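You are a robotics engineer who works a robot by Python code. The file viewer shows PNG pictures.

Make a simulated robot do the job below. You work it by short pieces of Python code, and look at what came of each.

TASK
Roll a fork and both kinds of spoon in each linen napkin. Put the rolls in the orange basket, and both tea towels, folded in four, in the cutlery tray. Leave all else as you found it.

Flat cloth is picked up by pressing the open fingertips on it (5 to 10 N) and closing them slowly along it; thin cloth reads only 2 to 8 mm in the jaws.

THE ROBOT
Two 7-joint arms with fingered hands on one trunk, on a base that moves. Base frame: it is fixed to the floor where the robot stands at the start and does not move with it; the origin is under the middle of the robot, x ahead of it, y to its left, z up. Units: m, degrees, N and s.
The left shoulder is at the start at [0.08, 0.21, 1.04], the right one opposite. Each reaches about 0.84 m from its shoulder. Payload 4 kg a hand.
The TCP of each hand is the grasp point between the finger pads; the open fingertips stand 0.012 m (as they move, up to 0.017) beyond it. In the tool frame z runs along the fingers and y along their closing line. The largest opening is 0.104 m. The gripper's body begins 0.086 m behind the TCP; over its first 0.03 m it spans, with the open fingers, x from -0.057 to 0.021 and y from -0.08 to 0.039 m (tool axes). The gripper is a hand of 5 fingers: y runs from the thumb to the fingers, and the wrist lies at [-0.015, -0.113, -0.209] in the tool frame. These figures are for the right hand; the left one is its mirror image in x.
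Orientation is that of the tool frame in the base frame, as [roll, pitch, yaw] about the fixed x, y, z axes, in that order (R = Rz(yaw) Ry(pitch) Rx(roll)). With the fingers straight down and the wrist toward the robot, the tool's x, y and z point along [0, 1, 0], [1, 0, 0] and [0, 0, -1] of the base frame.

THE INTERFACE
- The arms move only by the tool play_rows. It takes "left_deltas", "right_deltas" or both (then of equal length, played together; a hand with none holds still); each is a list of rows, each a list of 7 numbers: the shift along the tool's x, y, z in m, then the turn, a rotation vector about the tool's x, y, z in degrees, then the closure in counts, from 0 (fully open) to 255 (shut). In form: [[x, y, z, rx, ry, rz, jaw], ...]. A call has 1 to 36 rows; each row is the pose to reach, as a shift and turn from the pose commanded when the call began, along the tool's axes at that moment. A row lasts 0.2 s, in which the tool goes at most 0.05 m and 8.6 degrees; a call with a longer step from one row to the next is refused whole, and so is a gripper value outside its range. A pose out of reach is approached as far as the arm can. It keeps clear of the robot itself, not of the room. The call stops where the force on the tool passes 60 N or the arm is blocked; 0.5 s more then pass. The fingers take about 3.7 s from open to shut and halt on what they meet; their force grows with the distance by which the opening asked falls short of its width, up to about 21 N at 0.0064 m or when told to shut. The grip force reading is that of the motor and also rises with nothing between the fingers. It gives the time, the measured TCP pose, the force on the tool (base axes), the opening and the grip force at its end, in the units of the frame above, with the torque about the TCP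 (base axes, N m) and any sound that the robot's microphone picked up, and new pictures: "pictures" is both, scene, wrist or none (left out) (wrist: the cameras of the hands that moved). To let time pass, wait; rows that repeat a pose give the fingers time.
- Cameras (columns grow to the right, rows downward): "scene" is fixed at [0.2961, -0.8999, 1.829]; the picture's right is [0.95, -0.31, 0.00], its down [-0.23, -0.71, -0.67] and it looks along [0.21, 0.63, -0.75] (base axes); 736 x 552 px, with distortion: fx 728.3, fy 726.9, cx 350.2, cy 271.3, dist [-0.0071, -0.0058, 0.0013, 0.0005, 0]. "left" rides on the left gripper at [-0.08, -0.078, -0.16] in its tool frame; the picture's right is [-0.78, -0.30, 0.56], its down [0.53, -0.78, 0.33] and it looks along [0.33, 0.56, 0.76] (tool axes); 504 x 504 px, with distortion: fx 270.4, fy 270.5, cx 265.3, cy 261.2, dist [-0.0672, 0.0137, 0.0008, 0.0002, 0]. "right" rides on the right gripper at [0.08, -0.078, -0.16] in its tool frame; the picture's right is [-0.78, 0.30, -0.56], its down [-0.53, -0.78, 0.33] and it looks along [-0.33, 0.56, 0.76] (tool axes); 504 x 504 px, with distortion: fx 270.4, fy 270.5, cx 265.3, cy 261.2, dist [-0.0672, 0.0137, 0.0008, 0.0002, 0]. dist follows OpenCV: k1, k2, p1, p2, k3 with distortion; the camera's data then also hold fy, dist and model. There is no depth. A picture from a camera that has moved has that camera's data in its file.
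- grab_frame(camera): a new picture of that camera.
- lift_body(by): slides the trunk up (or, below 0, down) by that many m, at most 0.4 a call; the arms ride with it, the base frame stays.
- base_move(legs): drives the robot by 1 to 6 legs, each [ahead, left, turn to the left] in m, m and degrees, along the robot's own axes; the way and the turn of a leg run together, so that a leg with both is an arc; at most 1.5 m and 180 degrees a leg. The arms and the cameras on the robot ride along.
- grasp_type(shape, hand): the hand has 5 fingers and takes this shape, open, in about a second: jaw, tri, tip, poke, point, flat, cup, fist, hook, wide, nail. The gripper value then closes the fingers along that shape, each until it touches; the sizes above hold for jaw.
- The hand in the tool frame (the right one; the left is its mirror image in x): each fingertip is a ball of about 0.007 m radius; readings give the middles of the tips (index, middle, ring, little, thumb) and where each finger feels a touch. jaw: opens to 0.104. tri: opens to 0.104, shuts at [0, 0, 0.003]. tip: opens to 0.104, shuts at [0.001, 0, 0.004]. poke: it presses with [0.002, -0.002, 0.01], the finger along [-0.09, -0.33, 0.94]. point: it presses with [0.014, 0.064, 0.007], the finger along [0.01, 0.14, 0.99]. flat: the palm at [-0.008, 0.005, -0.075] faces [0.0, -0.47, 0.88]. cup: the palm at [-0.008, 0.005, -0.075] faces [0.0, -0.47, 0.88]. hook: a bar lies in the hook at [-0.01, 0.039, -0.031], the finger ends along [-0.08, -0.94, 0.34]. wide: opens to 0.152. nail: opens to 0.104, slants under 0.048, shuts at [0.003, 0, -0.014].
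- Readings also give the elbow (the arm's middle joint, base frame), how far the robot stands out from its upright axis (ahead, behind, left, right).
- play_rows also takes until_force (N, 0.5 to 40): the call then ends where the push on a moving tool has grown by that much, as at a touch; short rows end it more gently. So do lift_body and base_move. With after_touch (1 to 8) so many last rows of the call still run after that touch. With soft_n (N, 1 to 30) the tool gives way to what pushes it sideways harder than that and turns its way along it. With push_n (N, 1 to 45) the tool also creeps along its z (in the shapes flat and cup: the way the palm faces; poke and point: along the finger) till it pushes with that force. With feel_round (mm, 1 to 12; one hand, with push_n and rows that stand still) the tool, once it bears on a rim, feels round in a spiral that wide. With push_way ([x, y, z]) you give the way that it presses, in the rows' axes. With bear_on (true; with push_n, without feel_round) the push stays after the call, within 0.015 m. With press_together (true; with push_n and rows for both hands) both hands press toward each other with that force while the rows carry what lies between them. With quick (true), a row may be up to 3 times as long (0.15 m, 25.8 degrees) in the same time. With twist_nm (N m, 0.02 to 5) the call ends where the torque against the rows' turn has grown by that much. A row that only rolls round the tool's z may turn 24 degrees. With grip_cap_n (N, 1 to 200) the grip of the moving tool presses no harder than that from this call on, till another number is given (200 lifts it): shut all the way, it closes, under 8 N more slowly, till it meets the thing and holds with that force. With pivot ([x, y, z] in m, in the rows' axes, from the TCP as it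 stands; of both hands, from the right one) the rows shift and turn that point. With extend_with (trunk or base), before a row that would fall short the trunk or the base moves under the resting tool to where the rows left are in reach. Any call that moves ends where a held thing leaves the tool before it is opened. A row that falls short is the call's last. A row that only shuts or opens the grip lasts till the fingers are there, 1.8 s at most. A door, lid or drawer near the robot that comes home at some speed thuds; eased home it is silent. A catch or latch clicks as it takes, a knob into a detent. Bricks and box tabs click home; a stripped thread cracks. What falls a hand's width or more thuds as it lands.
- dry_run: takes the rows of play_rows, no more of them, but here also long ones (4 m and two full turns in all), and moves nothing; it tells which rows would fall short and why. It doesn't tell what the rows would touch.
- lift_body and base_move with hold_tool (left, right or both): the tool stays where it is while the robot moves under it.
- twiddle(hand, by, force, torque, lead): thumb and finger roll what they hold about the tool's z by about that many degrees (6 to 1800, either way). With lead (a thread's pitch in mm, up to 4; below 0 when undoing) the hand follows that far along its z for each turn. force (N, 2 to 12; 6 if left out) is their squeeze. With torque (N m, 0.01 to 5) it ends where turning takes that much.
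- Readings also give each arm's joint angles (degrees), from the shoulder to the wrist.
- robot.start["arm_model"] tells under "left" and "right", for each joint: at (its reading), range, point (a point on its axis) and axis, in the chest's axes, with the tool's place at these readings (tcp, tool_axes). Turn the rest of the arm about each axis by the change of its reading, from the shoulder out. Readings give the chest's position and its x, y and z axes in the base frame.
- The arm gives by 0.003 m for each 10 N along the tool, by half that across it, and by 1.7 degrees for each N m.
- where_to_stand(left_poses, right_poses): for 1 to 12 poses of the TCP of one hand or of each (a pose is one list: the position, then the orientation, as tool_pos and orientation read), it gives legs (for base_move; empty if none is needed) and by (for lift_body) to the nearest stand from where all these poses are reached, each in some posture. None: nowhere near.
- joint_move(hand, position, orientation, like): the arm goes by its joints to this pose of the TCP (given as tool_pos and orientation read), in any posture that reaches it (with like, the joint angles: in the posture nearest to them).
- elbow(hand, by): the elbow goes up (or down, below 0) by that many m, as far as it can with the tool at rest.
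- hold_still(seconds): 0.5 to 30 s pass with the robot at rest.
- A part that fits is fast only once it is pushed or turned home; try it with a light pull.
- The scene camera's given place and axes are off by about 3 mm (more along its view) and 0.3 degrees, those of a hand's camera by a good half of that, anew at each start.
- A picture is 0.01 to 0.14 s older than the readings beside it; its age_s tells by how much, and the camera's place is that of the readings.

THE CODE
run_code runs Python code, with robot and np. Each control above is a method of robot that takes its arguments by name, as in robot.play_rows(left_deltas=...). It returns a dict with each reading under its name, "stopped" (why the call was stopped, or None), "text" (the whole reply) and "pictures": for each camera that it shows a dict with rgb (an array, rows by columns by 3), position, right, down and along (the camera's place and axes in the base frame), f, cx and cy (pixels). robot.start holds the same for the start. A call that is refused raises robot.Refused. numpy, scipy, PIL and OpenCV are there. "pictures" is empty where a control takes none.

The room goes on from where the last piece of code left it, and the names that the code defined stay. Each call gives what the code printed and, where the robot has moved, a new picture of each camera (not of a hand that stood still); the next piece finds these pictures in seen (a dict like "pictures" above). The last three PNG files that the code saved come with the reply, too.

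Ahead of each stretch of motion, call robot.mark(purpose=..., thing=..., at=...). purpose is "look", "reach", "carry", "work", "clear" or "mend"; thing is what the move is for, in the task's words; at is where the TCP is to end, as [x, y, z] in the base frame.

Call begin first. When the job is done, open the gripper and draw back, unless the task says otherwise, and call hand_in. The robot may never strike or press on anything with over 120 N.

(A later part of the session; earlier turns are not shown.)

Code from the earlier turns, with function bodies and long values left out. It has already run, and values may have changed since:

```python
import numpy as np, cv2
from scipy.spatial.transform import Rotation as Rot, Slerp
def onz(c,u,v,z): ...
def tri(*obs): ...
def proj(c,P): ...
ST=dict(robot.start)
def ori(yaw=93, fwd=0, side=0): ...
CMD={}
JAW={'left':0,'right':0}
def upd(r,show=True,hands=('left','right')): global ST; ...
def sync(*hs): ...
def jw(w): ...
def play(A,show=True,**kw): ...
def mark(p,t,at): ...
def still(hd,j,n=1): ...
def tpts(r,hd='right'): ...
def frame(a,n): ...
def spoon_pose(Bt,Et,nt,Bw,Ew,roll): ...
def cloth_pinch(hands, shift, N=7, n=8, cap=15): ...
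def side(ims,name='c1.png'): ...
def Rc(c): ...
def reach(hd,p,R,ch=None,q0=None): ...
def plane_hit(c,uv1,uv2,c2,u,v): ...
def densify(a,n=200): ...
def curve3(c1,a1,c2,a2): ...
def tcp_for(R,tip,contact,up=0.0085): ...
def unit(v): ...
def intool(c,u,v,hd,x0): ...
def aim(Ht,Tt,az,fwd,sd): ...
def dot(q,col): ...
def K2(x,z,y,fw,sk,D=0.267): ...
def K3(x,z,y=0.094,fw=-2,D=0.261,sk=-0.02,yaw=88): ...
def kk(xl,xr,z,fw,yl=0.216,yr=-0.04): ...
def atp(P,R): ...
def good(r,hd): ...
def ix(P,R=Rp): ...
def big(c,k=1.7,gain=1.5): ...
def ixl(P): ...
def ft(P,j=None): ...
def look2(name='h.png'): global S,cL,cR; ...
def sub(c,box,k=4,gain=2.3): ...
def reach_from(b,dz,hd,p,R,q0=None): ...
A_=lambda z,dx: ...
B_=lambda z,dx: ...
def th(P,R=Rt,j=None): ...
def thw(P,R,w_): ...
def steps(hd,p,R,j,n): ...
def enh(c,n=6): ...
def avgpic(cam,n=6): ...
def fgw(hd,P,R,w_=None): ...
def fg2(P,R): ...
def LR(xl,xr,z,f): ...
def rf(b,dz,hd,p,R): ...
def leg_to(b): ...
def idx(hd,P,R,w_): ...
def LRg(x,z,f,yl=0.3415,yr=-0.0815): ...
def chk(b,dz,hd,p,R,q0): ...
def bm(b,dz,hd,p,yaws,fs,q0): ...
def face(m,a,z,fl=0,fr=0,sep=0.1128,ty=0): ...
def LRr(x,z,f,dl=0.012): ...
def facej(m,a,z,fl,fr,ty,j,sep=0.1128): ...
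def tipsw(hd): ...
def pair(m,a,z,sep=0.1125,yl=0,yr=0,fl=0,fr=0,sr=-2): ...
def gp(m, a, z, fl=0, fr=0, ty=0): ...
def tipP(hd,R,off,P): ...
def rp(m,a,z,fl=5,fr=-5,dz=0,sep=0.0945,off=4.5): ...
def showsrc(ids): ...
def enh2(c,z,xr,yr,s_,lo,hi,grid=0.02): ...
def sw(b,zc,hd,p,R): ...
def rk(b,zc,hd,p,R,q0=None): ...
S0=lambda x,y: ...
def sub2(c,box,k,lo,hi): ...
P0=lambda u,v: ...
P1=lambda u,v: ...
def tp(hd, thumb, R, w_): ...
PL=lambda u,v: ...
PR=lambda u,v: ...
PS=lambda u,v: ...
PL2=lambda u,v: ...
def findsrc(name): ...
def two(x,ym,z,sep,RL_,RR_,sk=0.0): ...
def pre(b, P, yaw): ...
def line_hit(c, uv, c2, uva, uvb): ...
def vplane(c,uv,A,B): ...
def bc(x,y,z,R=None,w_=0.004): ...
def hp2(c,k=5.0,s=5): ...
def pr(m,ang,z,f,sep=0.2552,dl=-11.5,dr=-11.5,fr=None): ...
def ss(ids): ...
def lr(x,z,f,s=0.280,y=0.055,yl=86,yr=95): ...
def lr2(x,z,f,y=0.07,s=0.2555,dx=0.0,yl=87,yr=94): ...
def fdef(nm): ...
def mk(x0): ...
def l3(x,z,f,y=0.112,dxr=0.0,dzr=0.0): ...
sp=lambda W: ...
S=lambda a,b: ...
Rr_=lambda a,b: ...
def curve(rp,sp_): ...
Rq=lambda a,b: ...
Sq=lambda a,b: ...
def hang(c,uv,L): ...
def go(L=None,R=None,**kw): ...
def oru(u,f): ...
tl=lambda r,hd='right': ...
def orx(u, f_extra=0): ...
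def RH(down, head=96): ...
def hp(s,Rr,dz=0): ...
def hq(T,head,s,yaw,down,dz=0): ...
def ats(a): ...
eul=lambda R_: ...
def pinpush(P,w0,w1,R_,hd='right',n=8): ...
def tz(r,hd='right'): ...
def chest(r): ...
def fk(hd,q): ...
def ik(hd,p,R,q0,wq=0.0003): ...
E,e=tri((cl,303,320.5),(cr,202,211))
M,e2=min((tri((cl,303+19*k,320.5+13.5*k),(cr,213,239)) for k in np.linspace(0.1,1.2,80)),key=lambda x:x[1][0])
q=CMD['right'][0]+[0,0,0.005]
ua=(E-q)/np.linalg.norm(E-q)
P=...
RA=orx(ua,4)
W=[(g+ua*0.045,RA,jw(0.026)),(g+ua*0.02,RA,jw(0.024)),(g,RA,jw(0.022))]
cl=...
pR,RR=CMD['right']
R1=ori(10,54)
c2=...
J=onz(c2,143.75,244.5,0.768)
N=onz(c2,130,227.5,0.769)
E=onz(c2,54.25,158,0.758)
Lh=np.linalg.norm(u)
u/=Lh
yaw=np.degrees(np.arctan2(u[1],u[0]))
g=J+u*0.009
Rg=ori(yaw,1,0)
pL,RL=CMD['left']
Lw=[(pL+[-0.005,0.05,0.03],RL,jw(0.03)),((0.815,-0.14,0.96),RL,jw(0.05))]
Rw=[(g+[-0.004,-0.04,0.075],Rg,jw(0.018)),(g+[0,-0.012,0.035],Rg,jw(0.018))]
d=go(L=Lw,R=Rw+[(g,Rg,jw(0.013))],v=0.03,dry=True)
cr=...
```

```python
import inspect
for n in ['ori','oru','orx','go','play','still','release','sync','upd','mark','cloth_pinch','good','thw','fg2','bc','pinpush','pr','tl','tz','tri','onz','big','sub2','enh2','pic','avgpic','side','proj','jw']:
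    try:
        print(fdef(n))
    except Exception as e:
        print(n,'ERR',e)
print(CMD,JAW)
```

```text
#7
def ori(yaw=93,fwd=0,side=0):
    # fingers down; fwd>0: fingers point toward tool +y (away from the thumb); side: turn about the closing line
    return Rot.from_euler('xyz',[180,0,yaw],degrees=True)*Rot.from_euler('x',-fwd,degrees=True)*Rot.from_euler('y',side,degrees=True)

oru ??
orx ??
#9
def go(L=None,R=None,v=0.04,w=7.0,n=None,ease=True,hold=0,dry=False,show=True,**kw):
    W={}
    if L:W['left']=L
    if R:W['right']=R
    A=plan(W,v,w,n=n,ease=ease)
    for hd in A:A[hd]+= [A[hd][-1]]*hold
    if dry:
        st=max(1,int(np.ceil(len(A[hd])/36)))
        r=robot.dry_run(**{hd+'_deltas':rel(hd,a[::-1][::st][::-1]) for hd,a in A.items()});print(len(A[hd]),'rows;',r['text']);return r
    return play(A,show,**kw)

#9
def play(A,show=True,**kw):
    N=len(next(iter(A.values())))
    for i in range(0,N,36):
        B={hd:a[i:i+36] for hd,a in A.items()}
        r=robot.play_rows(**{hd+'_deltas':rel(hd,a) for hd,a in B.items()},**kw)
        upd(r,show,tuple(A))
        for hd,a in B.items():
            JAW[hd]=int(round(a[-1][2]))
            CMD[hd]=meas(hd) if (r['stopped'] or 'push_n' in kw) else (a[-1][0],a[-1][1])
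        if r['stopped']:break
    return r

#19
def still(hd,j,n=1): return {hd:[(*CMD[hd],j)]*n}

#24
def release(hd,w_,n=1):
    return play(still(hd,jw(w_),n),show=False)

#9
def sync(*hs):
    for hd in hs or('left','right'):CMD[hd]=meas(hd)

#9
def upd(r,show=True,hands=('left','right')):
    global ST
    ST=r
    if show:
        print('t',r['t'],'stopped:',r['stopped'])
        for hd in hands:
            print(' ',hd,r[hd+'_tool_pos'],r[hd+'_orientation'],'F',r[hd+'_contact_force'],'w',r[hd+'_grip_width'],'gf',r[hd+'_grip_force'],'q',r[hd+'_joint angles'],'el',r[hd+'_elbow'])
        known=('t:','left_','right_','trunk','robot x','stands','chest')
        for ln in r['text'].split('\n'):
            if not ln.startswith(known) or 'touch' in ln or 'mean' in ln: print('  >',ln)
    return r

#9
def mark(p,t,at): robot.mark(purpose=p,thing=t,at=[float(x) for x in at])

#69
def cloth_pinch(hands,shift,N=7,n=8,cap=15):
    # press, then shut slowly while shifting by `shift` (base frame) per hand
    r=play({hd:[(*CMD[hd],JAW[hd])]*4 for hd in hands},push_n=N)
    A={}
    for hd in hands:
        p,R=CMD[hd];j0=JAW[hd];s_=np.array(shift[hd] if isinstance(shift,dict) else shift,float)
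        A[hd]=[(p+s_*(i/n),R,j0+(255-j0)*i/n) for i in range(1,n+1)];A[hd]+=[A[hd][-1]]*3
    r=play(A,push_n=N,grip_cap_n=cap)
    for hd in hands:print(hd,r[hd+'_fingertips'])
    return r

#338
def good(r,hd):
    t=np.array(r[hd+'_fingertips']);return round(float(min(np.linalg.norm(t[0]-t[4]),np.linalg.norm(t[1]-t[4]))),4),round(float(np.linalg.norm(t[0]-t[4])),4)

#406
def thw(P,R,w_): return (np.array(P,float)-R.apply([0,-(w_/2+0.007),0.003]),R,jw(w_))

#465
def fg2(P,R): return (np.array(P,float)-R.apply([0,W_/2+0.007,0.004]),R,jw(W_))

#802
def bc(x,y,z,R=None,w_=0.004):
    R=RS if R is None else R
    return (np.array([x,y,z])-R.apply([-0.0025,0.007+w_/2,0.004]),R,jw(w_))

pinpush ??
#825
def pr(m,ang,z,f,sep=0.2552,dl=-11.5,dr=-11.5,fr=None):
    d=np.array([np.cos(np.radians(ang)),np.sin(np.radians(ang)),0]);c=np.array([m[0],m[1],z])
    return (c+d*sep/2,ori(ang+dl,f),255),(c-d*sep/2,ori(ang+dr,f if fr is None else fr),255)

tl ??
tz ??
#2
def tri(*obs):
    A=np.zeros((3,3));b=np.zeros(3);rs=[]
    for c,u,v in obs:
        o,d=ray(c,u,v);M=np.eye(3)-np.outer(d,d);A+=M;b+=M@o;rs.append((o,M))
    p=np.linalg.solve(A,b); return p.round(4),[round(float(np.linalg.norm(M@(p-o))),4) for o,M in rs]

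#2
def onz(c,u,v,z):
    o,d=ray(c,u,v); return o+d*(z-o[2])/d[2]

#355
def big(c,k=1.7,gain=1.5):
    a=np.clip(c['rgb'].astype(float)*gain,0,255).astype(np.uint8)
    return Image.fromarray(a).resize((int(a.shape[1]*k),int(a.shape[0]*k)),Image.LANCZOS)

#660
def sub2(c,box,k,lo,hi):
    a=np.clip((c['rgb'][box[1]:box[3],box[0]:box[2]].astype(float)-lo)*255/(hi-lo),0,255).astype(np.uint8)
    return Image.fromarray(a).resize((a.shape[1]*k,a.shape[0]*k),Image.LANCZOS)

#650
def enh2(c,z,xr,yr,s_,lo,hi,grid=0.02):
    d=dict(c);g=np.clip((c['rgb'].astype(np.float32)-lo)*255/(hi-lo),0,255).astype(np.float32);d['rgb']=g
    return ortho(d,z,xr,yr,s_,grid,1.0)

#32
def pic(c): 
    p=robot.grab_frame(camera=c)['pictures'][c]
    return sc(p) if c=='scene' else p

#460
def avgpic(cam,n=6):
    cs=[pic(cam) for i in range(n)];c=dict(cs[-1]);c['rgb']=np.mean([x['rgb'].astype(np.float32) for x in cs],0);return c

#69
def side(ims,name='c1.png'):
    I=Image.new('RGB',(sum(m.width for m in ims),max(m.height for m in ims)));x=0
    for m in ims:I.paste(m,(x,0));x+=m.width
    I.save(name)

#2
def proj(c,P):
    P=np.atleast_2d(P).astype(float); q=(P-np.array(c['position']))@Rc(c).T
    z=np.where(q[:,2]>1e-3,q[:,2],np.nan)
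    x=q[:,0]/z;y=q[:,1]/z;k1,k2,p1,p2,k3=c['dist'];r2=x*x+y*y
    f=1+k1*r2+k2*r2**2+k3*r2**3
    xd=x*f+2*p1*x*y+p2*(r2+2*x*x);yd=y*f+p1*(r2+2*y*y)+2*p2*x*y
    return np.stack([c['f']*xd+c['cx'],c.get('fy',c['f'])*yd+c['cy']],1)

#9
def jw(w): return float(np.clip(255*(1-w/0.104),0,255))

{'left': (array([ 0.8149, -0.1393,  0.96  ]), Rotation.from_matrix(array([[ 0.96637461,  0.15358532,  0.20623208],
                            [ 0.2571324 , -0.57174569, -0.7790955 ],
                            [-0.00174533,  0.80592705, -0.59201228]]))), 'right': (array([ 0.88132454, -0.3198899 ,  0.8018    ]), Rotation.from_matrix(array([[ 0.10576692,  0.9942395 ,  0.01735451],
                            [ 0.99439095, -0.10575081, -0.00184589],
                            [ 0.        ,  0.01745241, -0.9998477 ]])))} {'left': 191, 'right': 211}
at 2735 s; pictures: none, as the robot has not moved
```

```python
print(J,E,u,g)
mark('reach','round spoon',g)
go(R=[(g+[0,0,0.012],Rg,jw(0.013)),(g,Rg,jw(0.013))],v=0.012,show=False)
r=play(still('right',255,2),grip_cap_n=8)
print(r['right_fingertips'],r['right_grip_width'])
gl=g+np.array([0,0,0.038])-0.010*np.array([u[0],u[1],0])
mark('carry','round spoon',gl)
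r=go(R=[(gl,Rg,255)],v=0.007,hold=2)
cl=avgpic('left',4);cr=avgpic('right',4);cs=avgpic('scene',3)
side([big(cl,1.9,1.3),big(cr,1.9,1.3)],'c1.png')
print(proj(cl,[gl,gl+0.11*np.array([u[0]*.77,u[1]*.77,.64])])*1.9,proj(cr,[gl,gl+0.11*np.array([u[0]*.77,u[1]*.77,.64])])*1.9+[957,0])
import dis
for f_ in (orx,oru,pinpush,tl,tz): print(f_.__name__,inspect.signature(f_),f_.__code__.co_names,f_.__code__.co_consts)
```

```text
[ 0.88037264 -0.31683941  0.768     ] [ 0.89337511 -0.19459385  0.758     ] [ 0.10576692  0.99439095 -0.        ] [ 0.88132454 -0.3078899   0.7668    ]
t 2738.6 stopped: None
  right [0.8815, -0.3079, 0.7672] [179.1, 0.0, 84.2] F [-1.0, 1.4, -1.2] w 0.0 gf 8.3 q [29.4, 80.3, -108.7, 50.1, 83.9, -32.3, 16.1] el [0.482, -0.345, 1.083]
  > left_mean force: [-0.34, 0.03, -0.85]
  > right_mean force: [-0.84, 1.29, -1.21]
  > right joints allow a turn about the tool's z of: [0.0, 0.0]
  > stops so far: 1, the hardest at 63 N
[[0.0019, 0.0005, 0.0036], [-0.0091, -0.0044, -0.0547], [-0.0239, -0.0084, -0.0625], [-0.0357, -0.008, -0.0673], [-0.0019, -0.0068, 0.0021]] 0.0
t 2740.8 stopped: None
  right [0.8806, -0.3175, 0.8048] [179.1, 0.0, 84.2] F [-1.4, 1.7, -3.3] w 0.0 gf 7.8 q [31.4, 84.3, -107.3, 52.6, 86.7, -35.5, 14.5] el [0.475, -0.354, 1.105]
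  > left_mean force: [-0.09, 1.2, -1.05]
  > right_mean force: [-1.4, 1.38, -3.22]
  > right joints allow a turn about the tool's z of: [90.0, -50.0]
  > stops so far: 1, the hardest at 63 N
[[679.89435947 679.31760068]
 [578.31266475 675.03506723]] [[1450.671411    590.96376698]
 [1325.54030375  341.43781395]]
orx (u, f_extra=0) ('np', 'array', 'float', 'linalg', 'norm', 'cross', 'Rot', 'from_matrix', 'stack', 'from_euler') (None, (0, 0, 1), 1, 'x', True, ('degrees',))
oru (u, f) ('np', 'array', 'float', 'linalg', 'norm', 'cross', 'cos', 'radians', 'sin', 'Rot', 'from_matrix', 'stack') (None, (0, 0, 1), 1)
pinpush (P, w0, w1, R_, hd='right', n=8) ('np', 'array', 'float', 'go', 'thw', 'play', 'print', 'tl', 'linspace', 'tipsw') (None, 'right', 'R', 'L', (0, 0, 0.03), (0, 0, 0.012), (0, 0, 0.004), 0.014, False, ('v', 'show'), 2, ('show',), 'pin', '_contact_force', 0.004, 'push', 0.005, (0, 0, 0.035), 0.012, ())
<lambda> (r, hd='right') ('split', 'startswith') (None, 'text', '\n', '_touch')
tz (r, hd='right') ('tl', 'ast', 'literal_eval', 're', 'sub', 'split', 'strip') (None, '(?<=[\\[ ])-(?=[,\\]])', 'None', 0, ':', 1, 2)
at 2741 s; pictures: scene, right, c1.png
```

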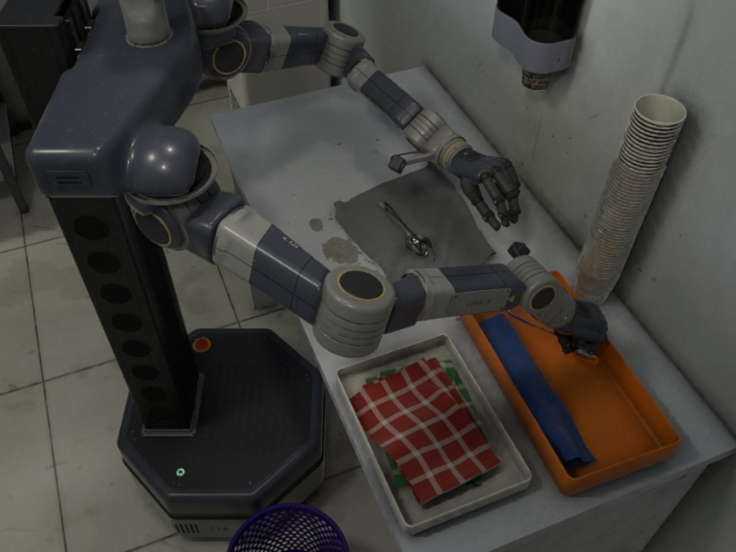

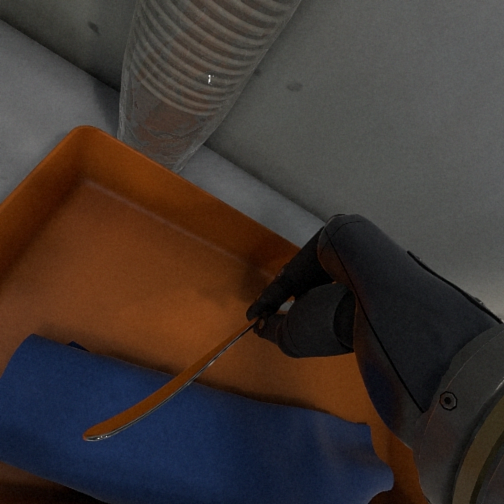

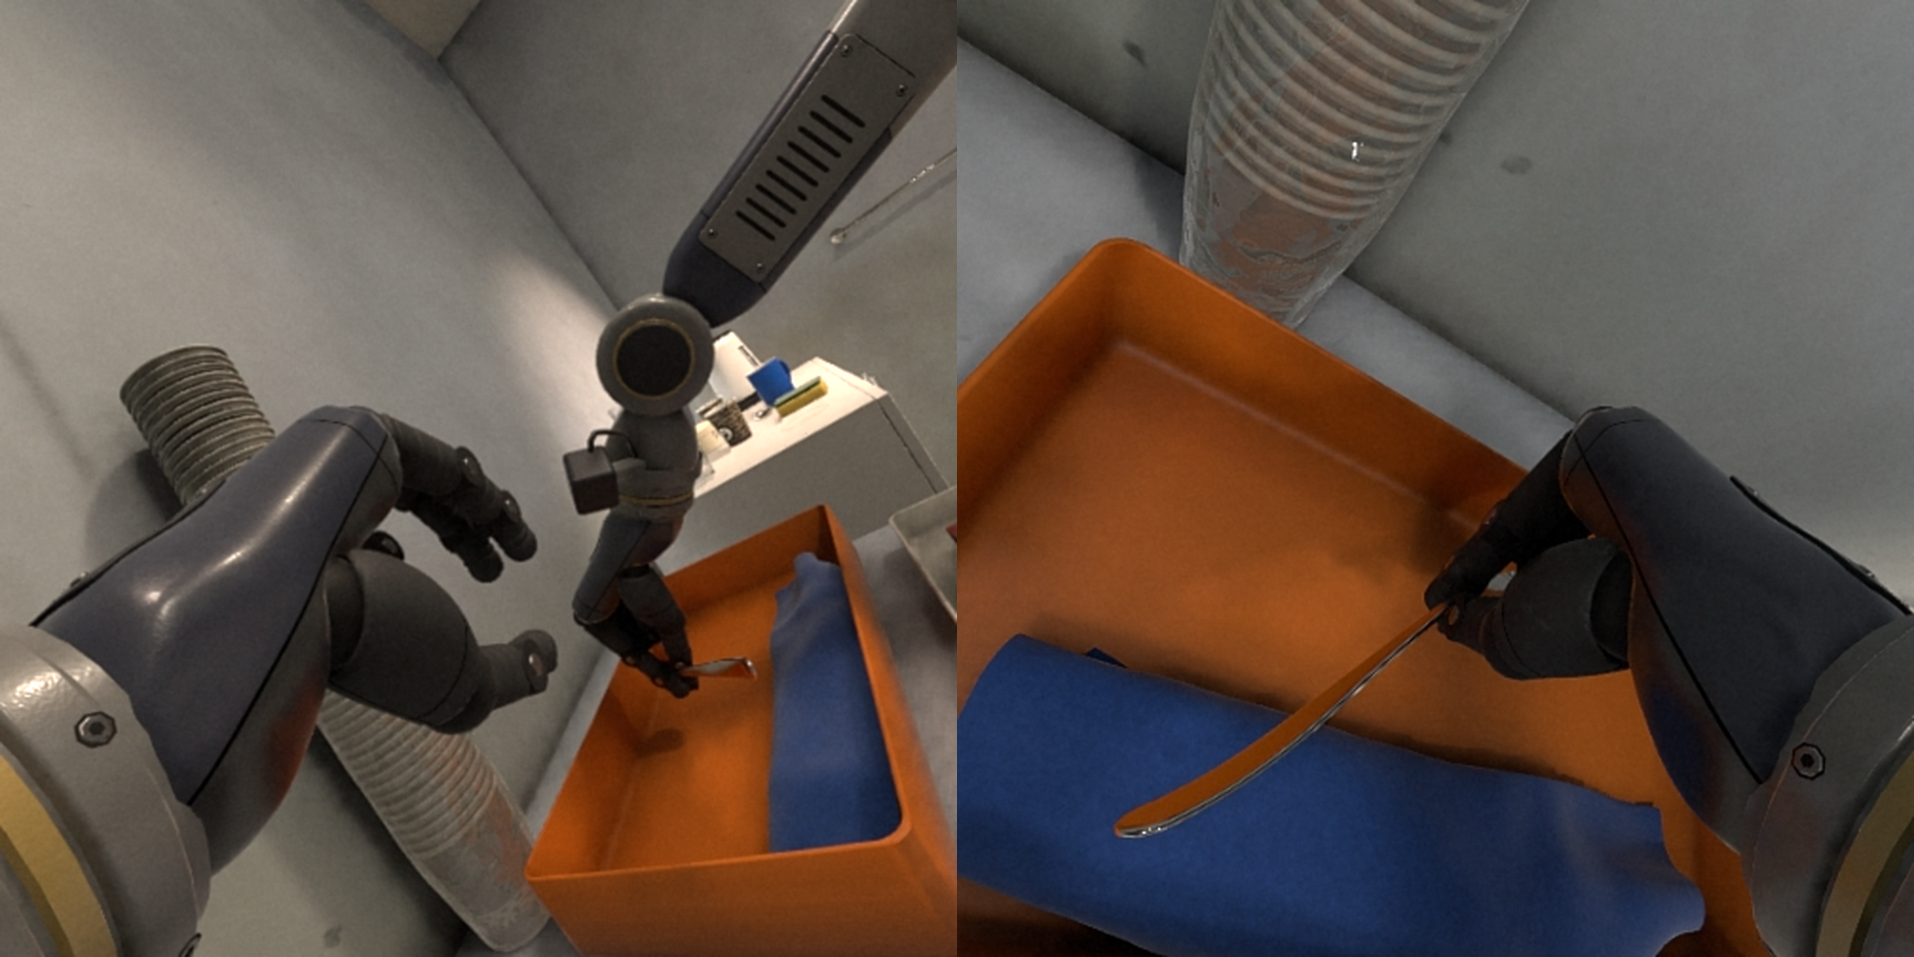

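```python
cl=avgpic('left',4);cr=avgpic('right',4);cs=avgpic('scene',3)
print(tri((cl,752/1.9,667/1.9),(cr,85.8,437.4)))
print(tri((cl,752/1.9,667/1.9),(cr,85.8,437.4),(cs,505,312)))
r=robot.hold_still(seconds=0.5) if False else ST
print(ST['right_fingertips'],tl(ST,'right'),tipsw(ST,'right'))
side([sub2(cl,(310,310,430,410),8,0,170),sub2(cs,(490,280,640,400),6,0,170)],'c1.png')
side([sub2(cr,(60,260,340,470),5,0,140)],'c2.png')
```

```text
(array([ 0.7939, -0.2409,  0.8441]), [0.0018, 0.0018])
(array([ 0.7926, -0.241 ,  0.8427]), [0.0032, 0.0011, 0.0027])
Traceback (most recent call last):
  File "code913", line 5, in <module>
    print(ST['right_fingertips'],tl(ST,'right'),tipsw(ST,'right'))
                                                ~~~~~^^^^^^^^^^^^
TypeError: tipsw() takes 1 positional argument but 2 were given
at 2741 s; pictures: none, as the robot has not moved
```

```python
cr0=avgpic('right',3);cl0=avgpic('left',3)
RL=CMD['left'][1];jl=JAW['left']
Le=lambda ro,ya:Rot.from_euler('xyz',[ro,0,ya],degrees=True)
A_=np.array
Lw=[(A_([0.80,-0.06,0.965]),Le(129,16),jl),(A_([0.77,0.08,0.96]),Le(136,19),jl),(A_([0.74,0.21,0.945]),Le(143,22),jl),(A_([0.71,0.32,0.92]),Le(150,25),jl)]
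Rw=[(A_([0.878,-0.305,0.845]),ori(82,1,0),255),(A_([0.85,-0.19,0.857]),ori(70,1,0),255),(A_([0.79,-0.07,0.85]),ori(56,1,0),255),(A_([0.737,0.04,0.83]),ori(44,1,0),255)]
d_=go(L=Lw,R=Rw,v=0.028,w=4,dry=True);print({k:v for k,v in d_.items() if k not in('text','pictures')})
mark('carry','round spoon',Rw[-1][0])
r=go(L=Lw,R=Rw,v=0.028,w=4,hold=1)
cl=avgpic('left',4);cr=avgpic('right',4);cs=avgpic('scene',3)
try:
    side([big(cl,1.9,1.3),big(cr,1.9,1.3)],'c1.png')
    side([sub2(cl0,(310,310,430,410),8,0,170),sub2(cs,(330,150,510,300),5,0,190)],'c2.png')
    print(r['right_fingertips'],tl(r,'right'))
except Exception as e:print(e)
```

```text
20 rows; every row is in reach
left fingertips at the last pose, as now bent (base frame): [[0.709, 0.298, 0.926], [0.726, 0.305, 0.926], [0.718, 0.36, 0.964], [0.725, 0.37, 0.969], [0.702, 0.334, 0.906]]
right fingertips at the last pose, as now bent (base frame): [[0.738, 0.044, 0.827], [0.728, 0.037, 0.888], [0.715, 0.027, 0.894], [0.706, 0.019, 0.899], [0.73, 0.039, 0.826]]
{'stopped': None, 'every row is in reach': '', 'left fingertips at the last pose, as now bent (base frame)': [[0.709, 0.298, 0.926], [0.726, 0.305, 0.926], [0.718, 0.36, 0.964], [0.725, 0.37, 0.969], [0.702, 0.334, 0.906]], 'right fingertips at the last pose, as now bent (base frame)': [[0.738, 0.044, 0.827], [0.728, 0.037, 0.888], [0.715, 0.027, 0.894], [0.706, 0.019, 0.899], [0.73, 0.039, 0.826]]}
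t 2748.0 stopped: None
  left [0.7092, 0.3194, 0.9195] [149.9, 0.1, 25.1] F [-0.7, -0.2, 0.1] w 0.0253 gf 0.1 q [101.9, 26.4, -45.0, 108.9, -84.5, 105.5, 122.9] el [0.426, 0.407, 0.854]
  right [0.7377, 0.0403, 0.8296] [179.0, 0.3, 44.0] F [-1.8, 1.3, -1.4] w 0.0 gf 7.5 q [-12.5, 91.9, -111.3, 82.2, 63.3, -91.2, 126.8] el [0.592, -0.162, 1.146]
  > right_touch: [-, -, -, -, [0.003, -0.0083, -0.0145]]
  > left joints allow a turn about the tool's z of: [240.0, -60.0]
  > right joints allow a turn about the tool's z of: [80.0, -90.0]
  > stops so far: 1, the hardest at 63 N
[[0.0028, -0.0019, 0.0019], [-0.0085, -0.0032, -0.0595], [-0.0246, -0.0051, -0.0646], [-0.0366, -0.0053, -0.0706], [-0.0069, -0.0034, 0.0017]] ['right_touch: [-, -, -, -, [0.003, -0.0083, -0.0145]]']
at 2748 s; pictures: scene, right, left, c1.png, c2.png
```

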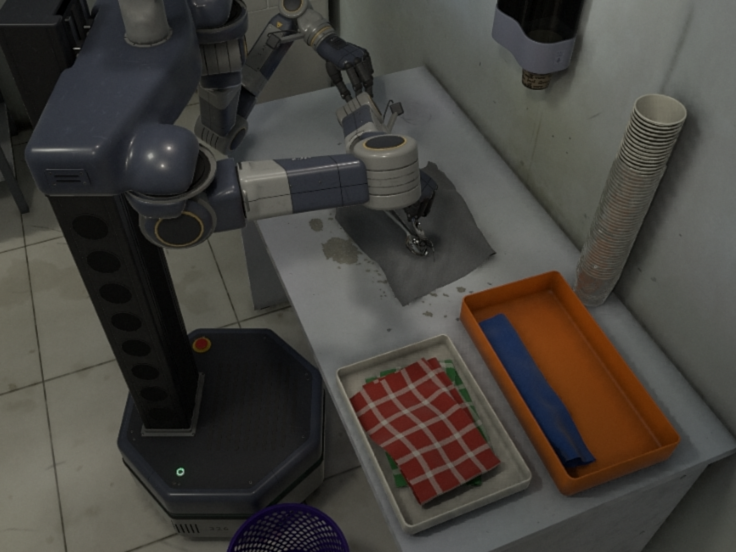

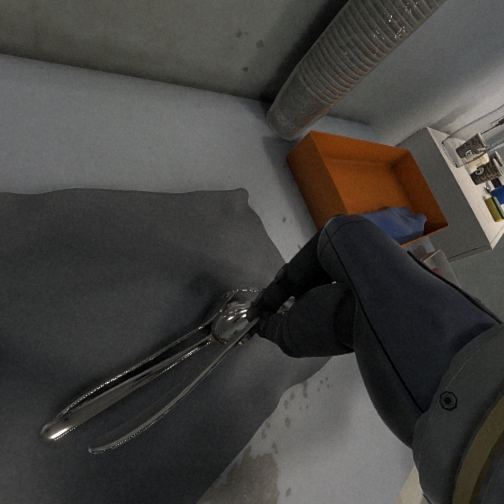

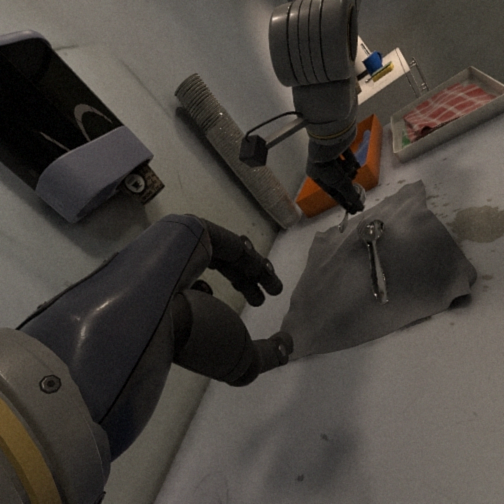

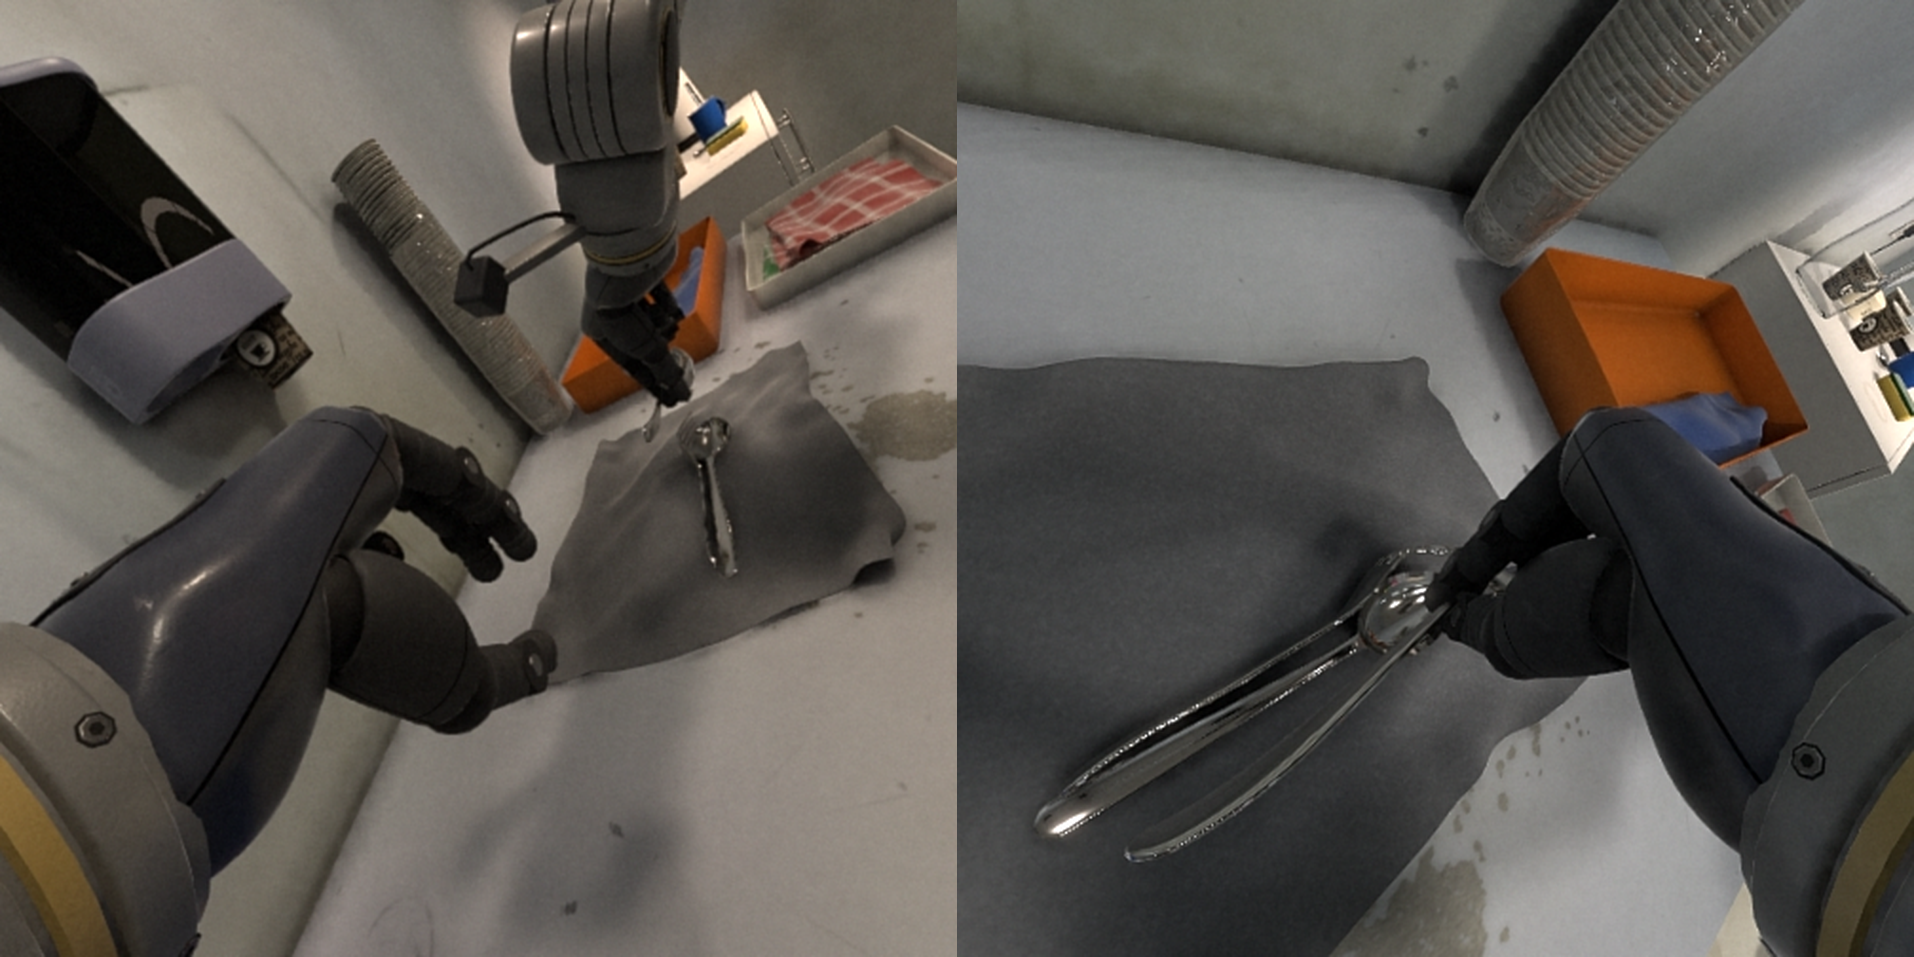

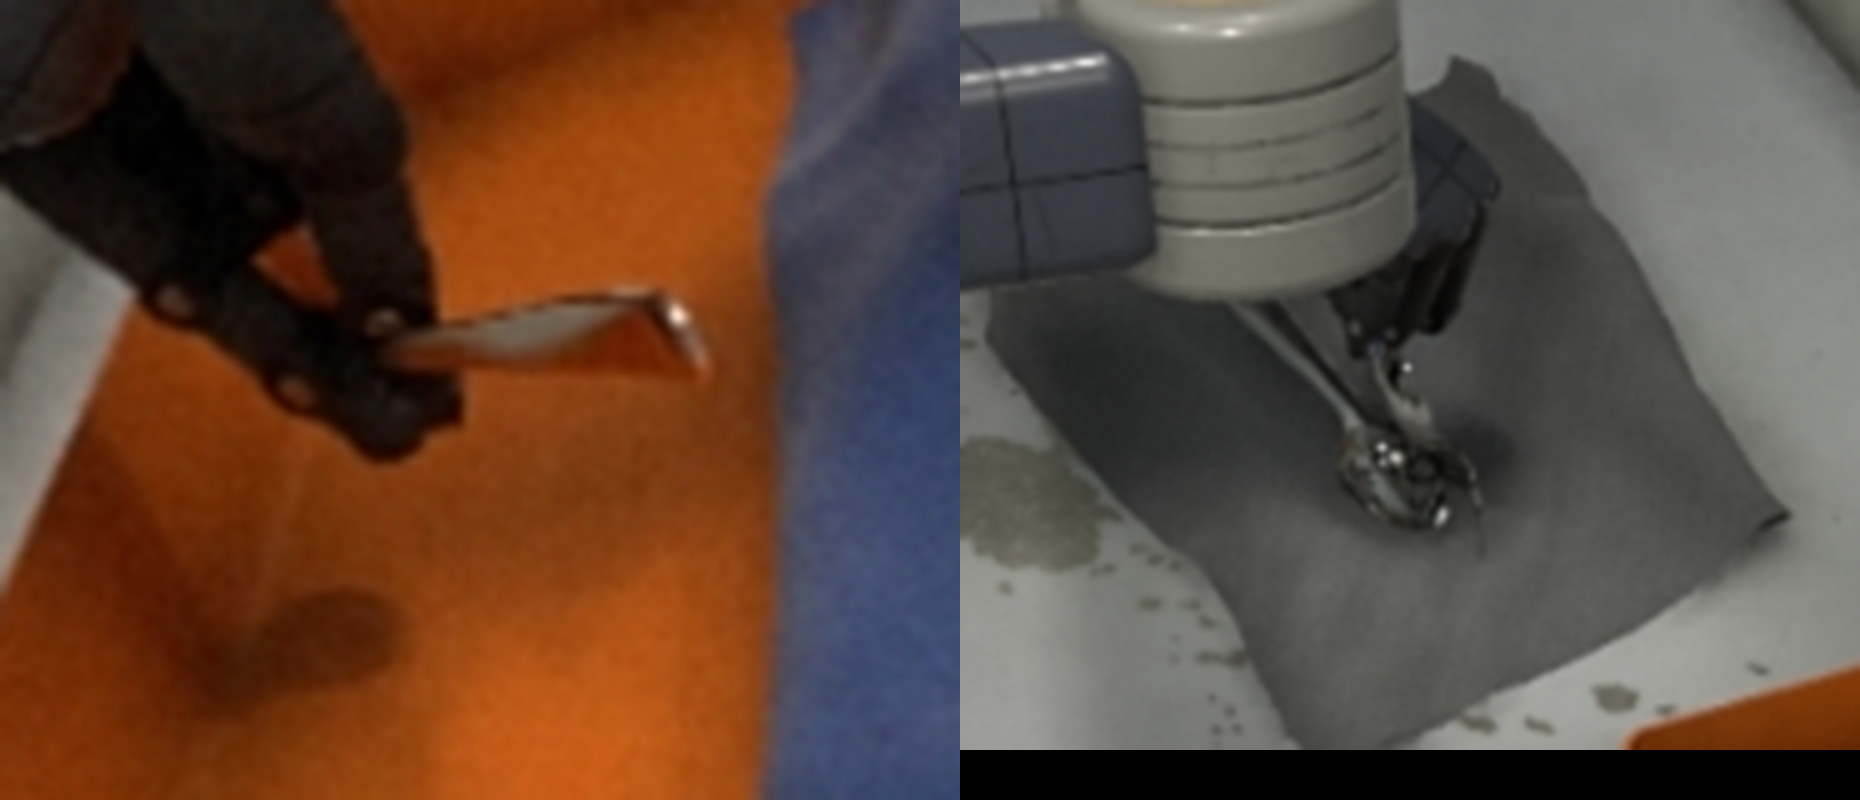

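```python
p0,R0=CMD['right']
print('end',tri((cl,341,230.5),(cr,90,450)))
a_=A_([np.cos(np.radians(100)),np.sin(np.radians(100)),0]);b_=A_([a_[1],-a_[0],0])
B0=p0+A_([0.001,-0.031,-0.001]);B1=A_([0.729,0.019,0.782])
def pose_(s,t,B):
    Q=Rot.from_rotvec(a_*np.radians(t*s))*Rot.from_rotvec(-b_*np.radians(9*s))*Rot.from_rotvec([0,0,np.radians(-2*s)])
    return (B+Q.apply(p0-B0),Q*R0,255)
ok=False
for t_ in (38,30,22,12):
    Wp=[pose_(0.6,t_,A_([0.732,0.018,0.80])),pose_(1,t_,B1)]
    d_=go(R=Wp,v=0.012,w=4,dry=True)
    if 'every row is in reach' in d_['text']:ok=True;break
print('tilt',t_,ok,Wp[-1][0])
if ok:
    mark('carry','round spoon',Wp[-1][0])
    r=go(R=Wp,v=0.012,w=4,hold=1)
    c1l=avgpic('left',2);c1r=avgpic('right',2)
    p1,R1=CMD['right'];zt=R1.apply([0,0,1])
    R2=R1*Rot.from_euler('z',-12,degrees=True);R3=R1*Rot.from_euler('z',-25,degrees=True)
    pe=p1+0.018*a_-0.045*zt+A_([0,0,0.02])
    mark('clear','round spoon',pe)
    go(R=[(p1+0.002*a_,R1,jw(0.014)),(p1+0.008*a_,R2,jw(0.026))],v=0.004,w=4,hold=1,show=False)
    r=go(R=[(p1+0.016*a_-0.012*zt,R3,jw(0.032)),(pe,R3,jw(0.036))],v=0.012,w=5,hold=1)
    cl=avgpic('left',4);cr=avgpic('right',4);cs=avgpic('scene',3)
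    try:
        side([sub2(c1l,(290,160,450,320),6,0,190),sub2(cl,(290,160,450,320),6,0,190)],'c1.png')
        side([big(cr,1.9,1.6),sub2(cs,(330,150,510,300),5,0,190)],'c2.png')
    except Exception as e:print(e)
```

```text
end (array([0.7153, 0.1555, 0.8653]), [0.0019, 0.0019])
12 rows; every row is in reach
right fingertips at the last pose, as now bent (base frame): [[0.725, 0.052, 0.772], [0.752, 0.062, 0.827], [0.746, 0.055, 0.841], [0.743, 0.049, 0.852], [0.719, 0.048, 0.778]]
tilt 38 True [0.72568234 0.04919364 0.77564886]
t 2751.1 stopped: None
  right [0.7266, 0.0492, 0.7749] [-165.2, 36.0, 50.1] F [-2.4, 1.7, 1.5] w 0.0 gf 3.6 q [-36.2, 78.7, -110.0, 29.1, 77.2, -103.9, 81.0] el [0.583, -0.04, 1.076]
  > right_touch: [-, -, -, -, [0.0021, -0.0076, -0.0154]]
  > right joints allow a turn about the tool's z of: [10.0, -130.0]
  > stops so far: 1, the hardest at 63 N
t 2756.4 stopped: None
  right [0.7486, 0.0798, 0.8306] [-150.5, 26.6, 77.7] F [-2.9, 1.9, 0.5] w 0.0339 gf 0.0 q [-31.2, 87.0, -106.4, 36.7, 82.0, -97.5, 60.3] el [0.592, -0.064, 1.118]
  > right joints allow a turn about the tool's z of: [20.0, -100.0]
  > stops so far: 1, the hardest at 63 N
at 2757 s; pictures: scene, right, c1.png, c2.png
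```

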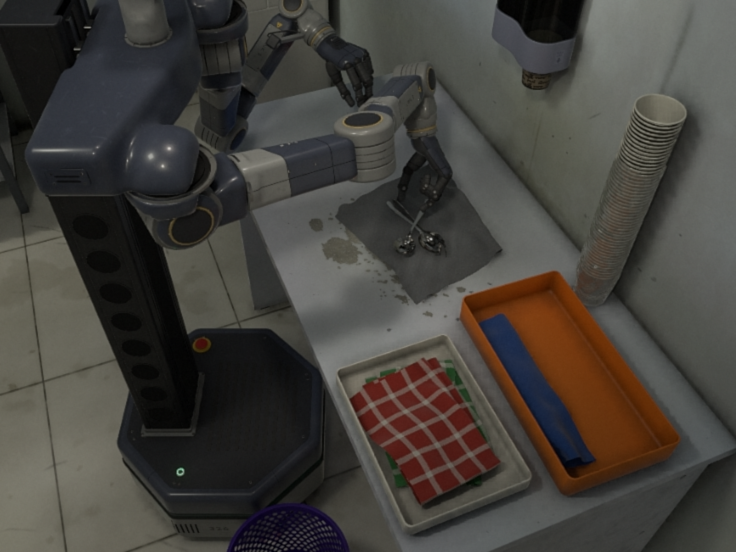

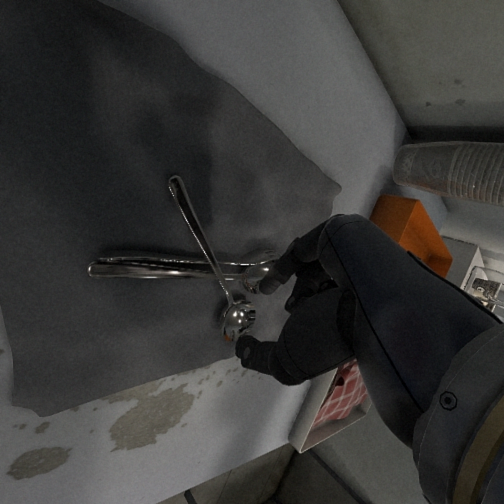

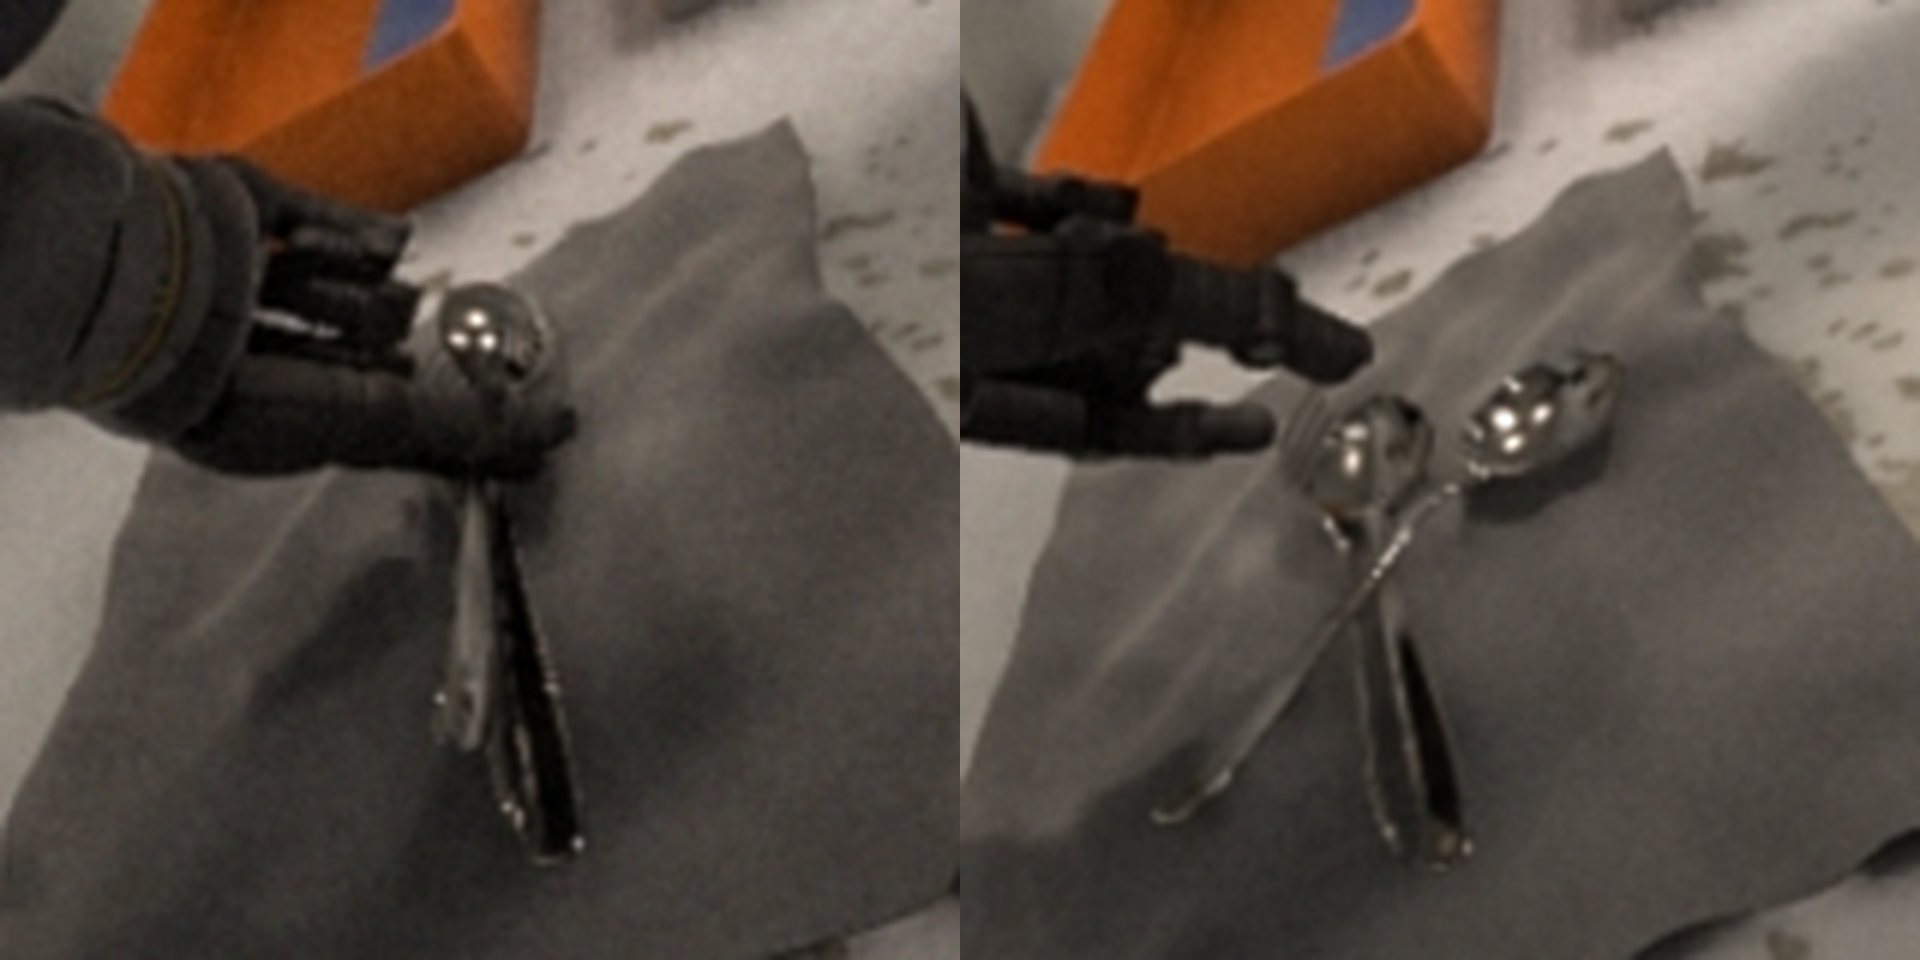

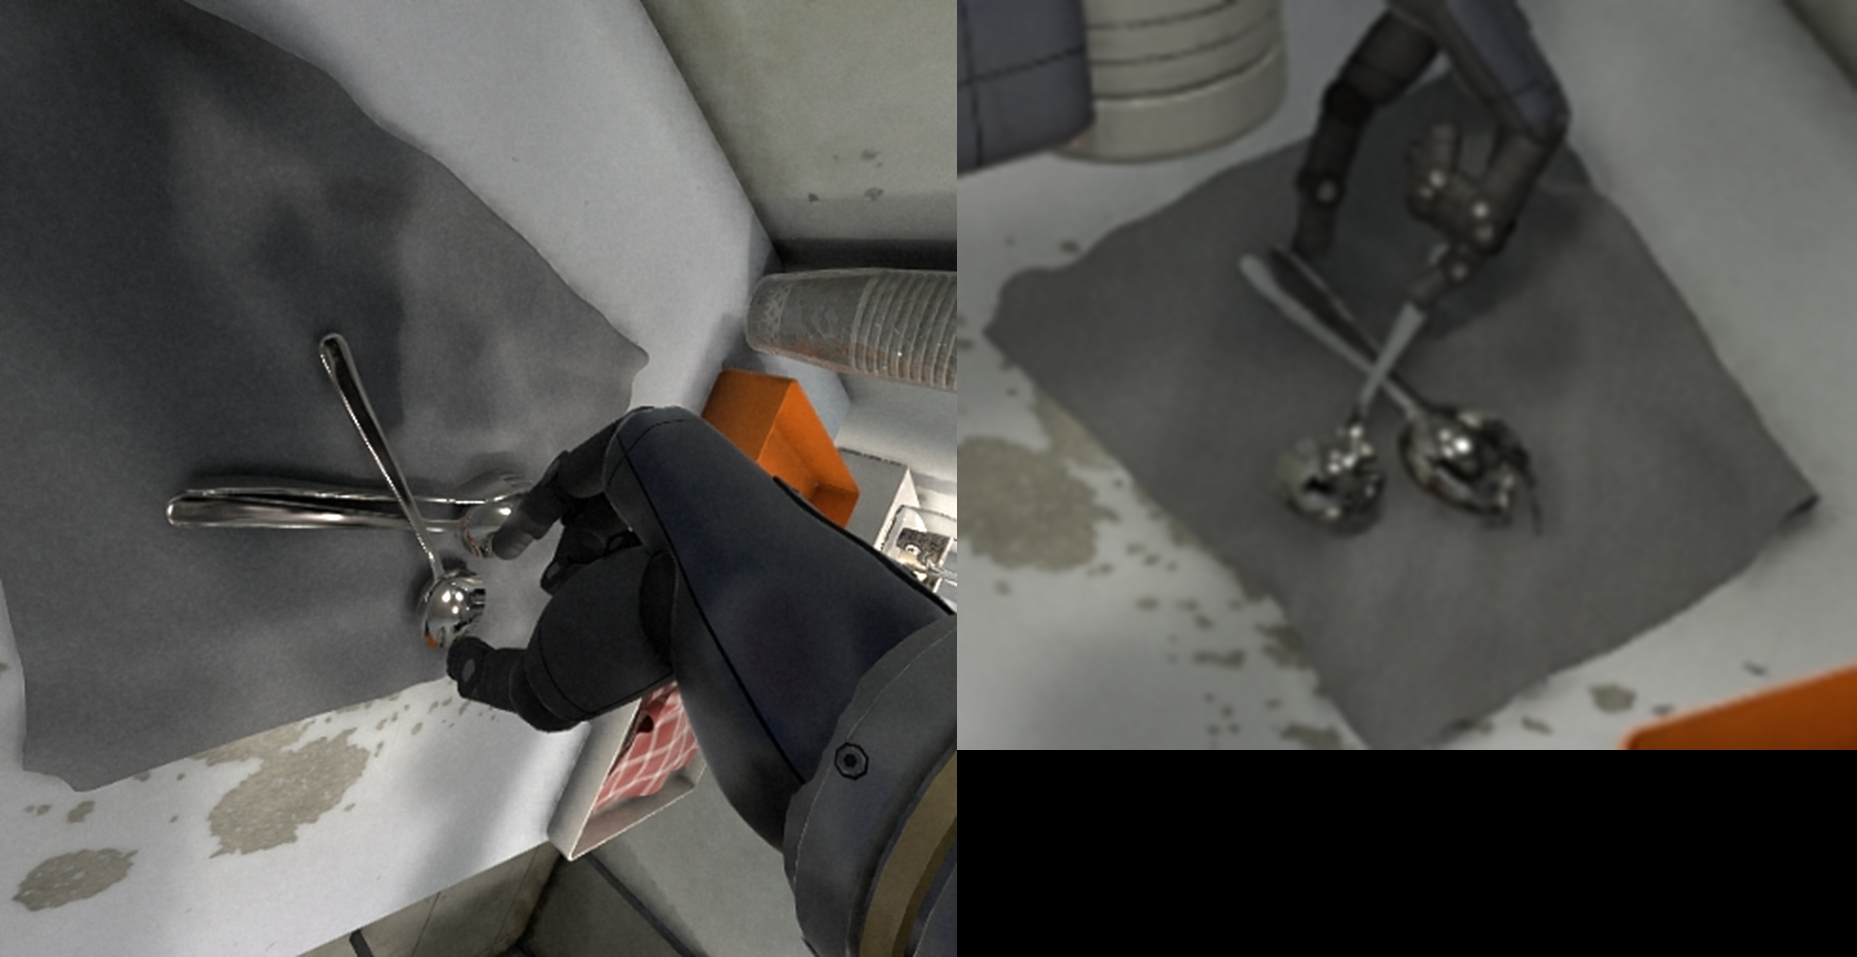

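```python
crA,clA=cr,cl
E,e1=tri((cr,173.7,177.4),(cl,322.5,296.3));J,e2=tri((cr,231.6,301),(cl,375,239.7));Eo,e3=tri((cr,88.4,269.5),(cl,(1445-960)/6+290,865/6+160))
print('E',E,e1,'J',J,e2,'Eo',Eo,e3,'len',np.linalg.norm(E-J))
u=(E-J)/np.linalg.norm(E-J);yaw=np.degrees(np.arctan2(u[1],u[0]));print(yaw,u)
assert 0.76<E[2]<0.80 and 30<yaw<70
g=E-0.05*u
mark('mend','round spoon',g+[0,0,0.035])
go(R=[(A_([0.755,0.085,0.865]),ori(66,4,0)*Rot.from_euler('y',0,degrees=True),jw(0.05))],v=0.03,w=7,show=False)
r=robot.grasp_type(shape='tri',hand='right');upd(r,False);JAW['right']=0;sync('right')
r=go(R=[(g+[0,0,0.06],ori(yaw+4,1,0),jw(0.05)),(g+[0,0,0.03],ori(yaw,1,0),jw(0.026))],v=0.012,w=6,hold=4)
cl=avgpic('left',4);cr=avgpic('right',4);cs=avgpic('scene',3)
try:
    print(r['right_fingertips'])
    print('cr',proj(cr,[E,J,g,Eo]),'cl',proj(cl,[E,J,g,Eo]))
    side([sub2(cr,(80,180,400,500),3,0,150),sub2(cl,(290,160,450,320),6,0,190)],'c1.png')
    side([enh2(crA,0.765,(0.62,0.92),(-0.08,0.24),2800,0,150),enh2(cr,0.765,(0.62,0.92),(-0.08,0.24),2800,0,150)],'c2.png')
except Exception as e:print(e)
```

```text
E [0.8123 0.1468 0.7608] [0.0035, 0.0035] J [0.7319 0.0507 0.7661] [0.0027, 0.0027] Eo [0.731  0.1744 0.754 ] [0.0038, 0.0038] len 0.12540917031860152
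50.083186475396786 [ 0.64110144  0.76629165 -0.04226166]
t 2762.8 stopped: None
  right [0.7806, 0.1083, 0.7929] [178.9, 0.2, 50.3] F [-1.5, 1.6, -0.1] w 0.0271 gf 0.0 q [-25.2, 85.3, -111.5, 61.8, 60.1, -84.2, 117.0] el [0.596, -0.0951, 1.111]
  > left_mean force: [-0.94, -0.08, -0.93]
  > right_mean force: [-1.53, 1.65, 0.06]
  > right joints allow a turn about the tool's z of: [50.0, -80.0]
  > stops so far: 1, the hardest at 63 N
[[0.0093, 0.0202, 0.004], [-0.0084, 0.021, 0.0033], [-0.0248, -0.0065, -0.0548], [-0.0365, -0.0081, -0.0612], [-0.0002, -0.0212, 0.003]]
cr [[182.73279284 287.26573068]
 [308.38744134 357.12649043]
 [238.10365258 318.36932961]
 [165.50349329 416.01289515]] cl [[323.6213018  294.35963005]
 [375.10684002 238.04239515]
 [344.50563678 271.63075814]
 [371.96730004 301.6077682 ]]
at 2763 s; pictures: scene, right, c1.png, c2.png
```

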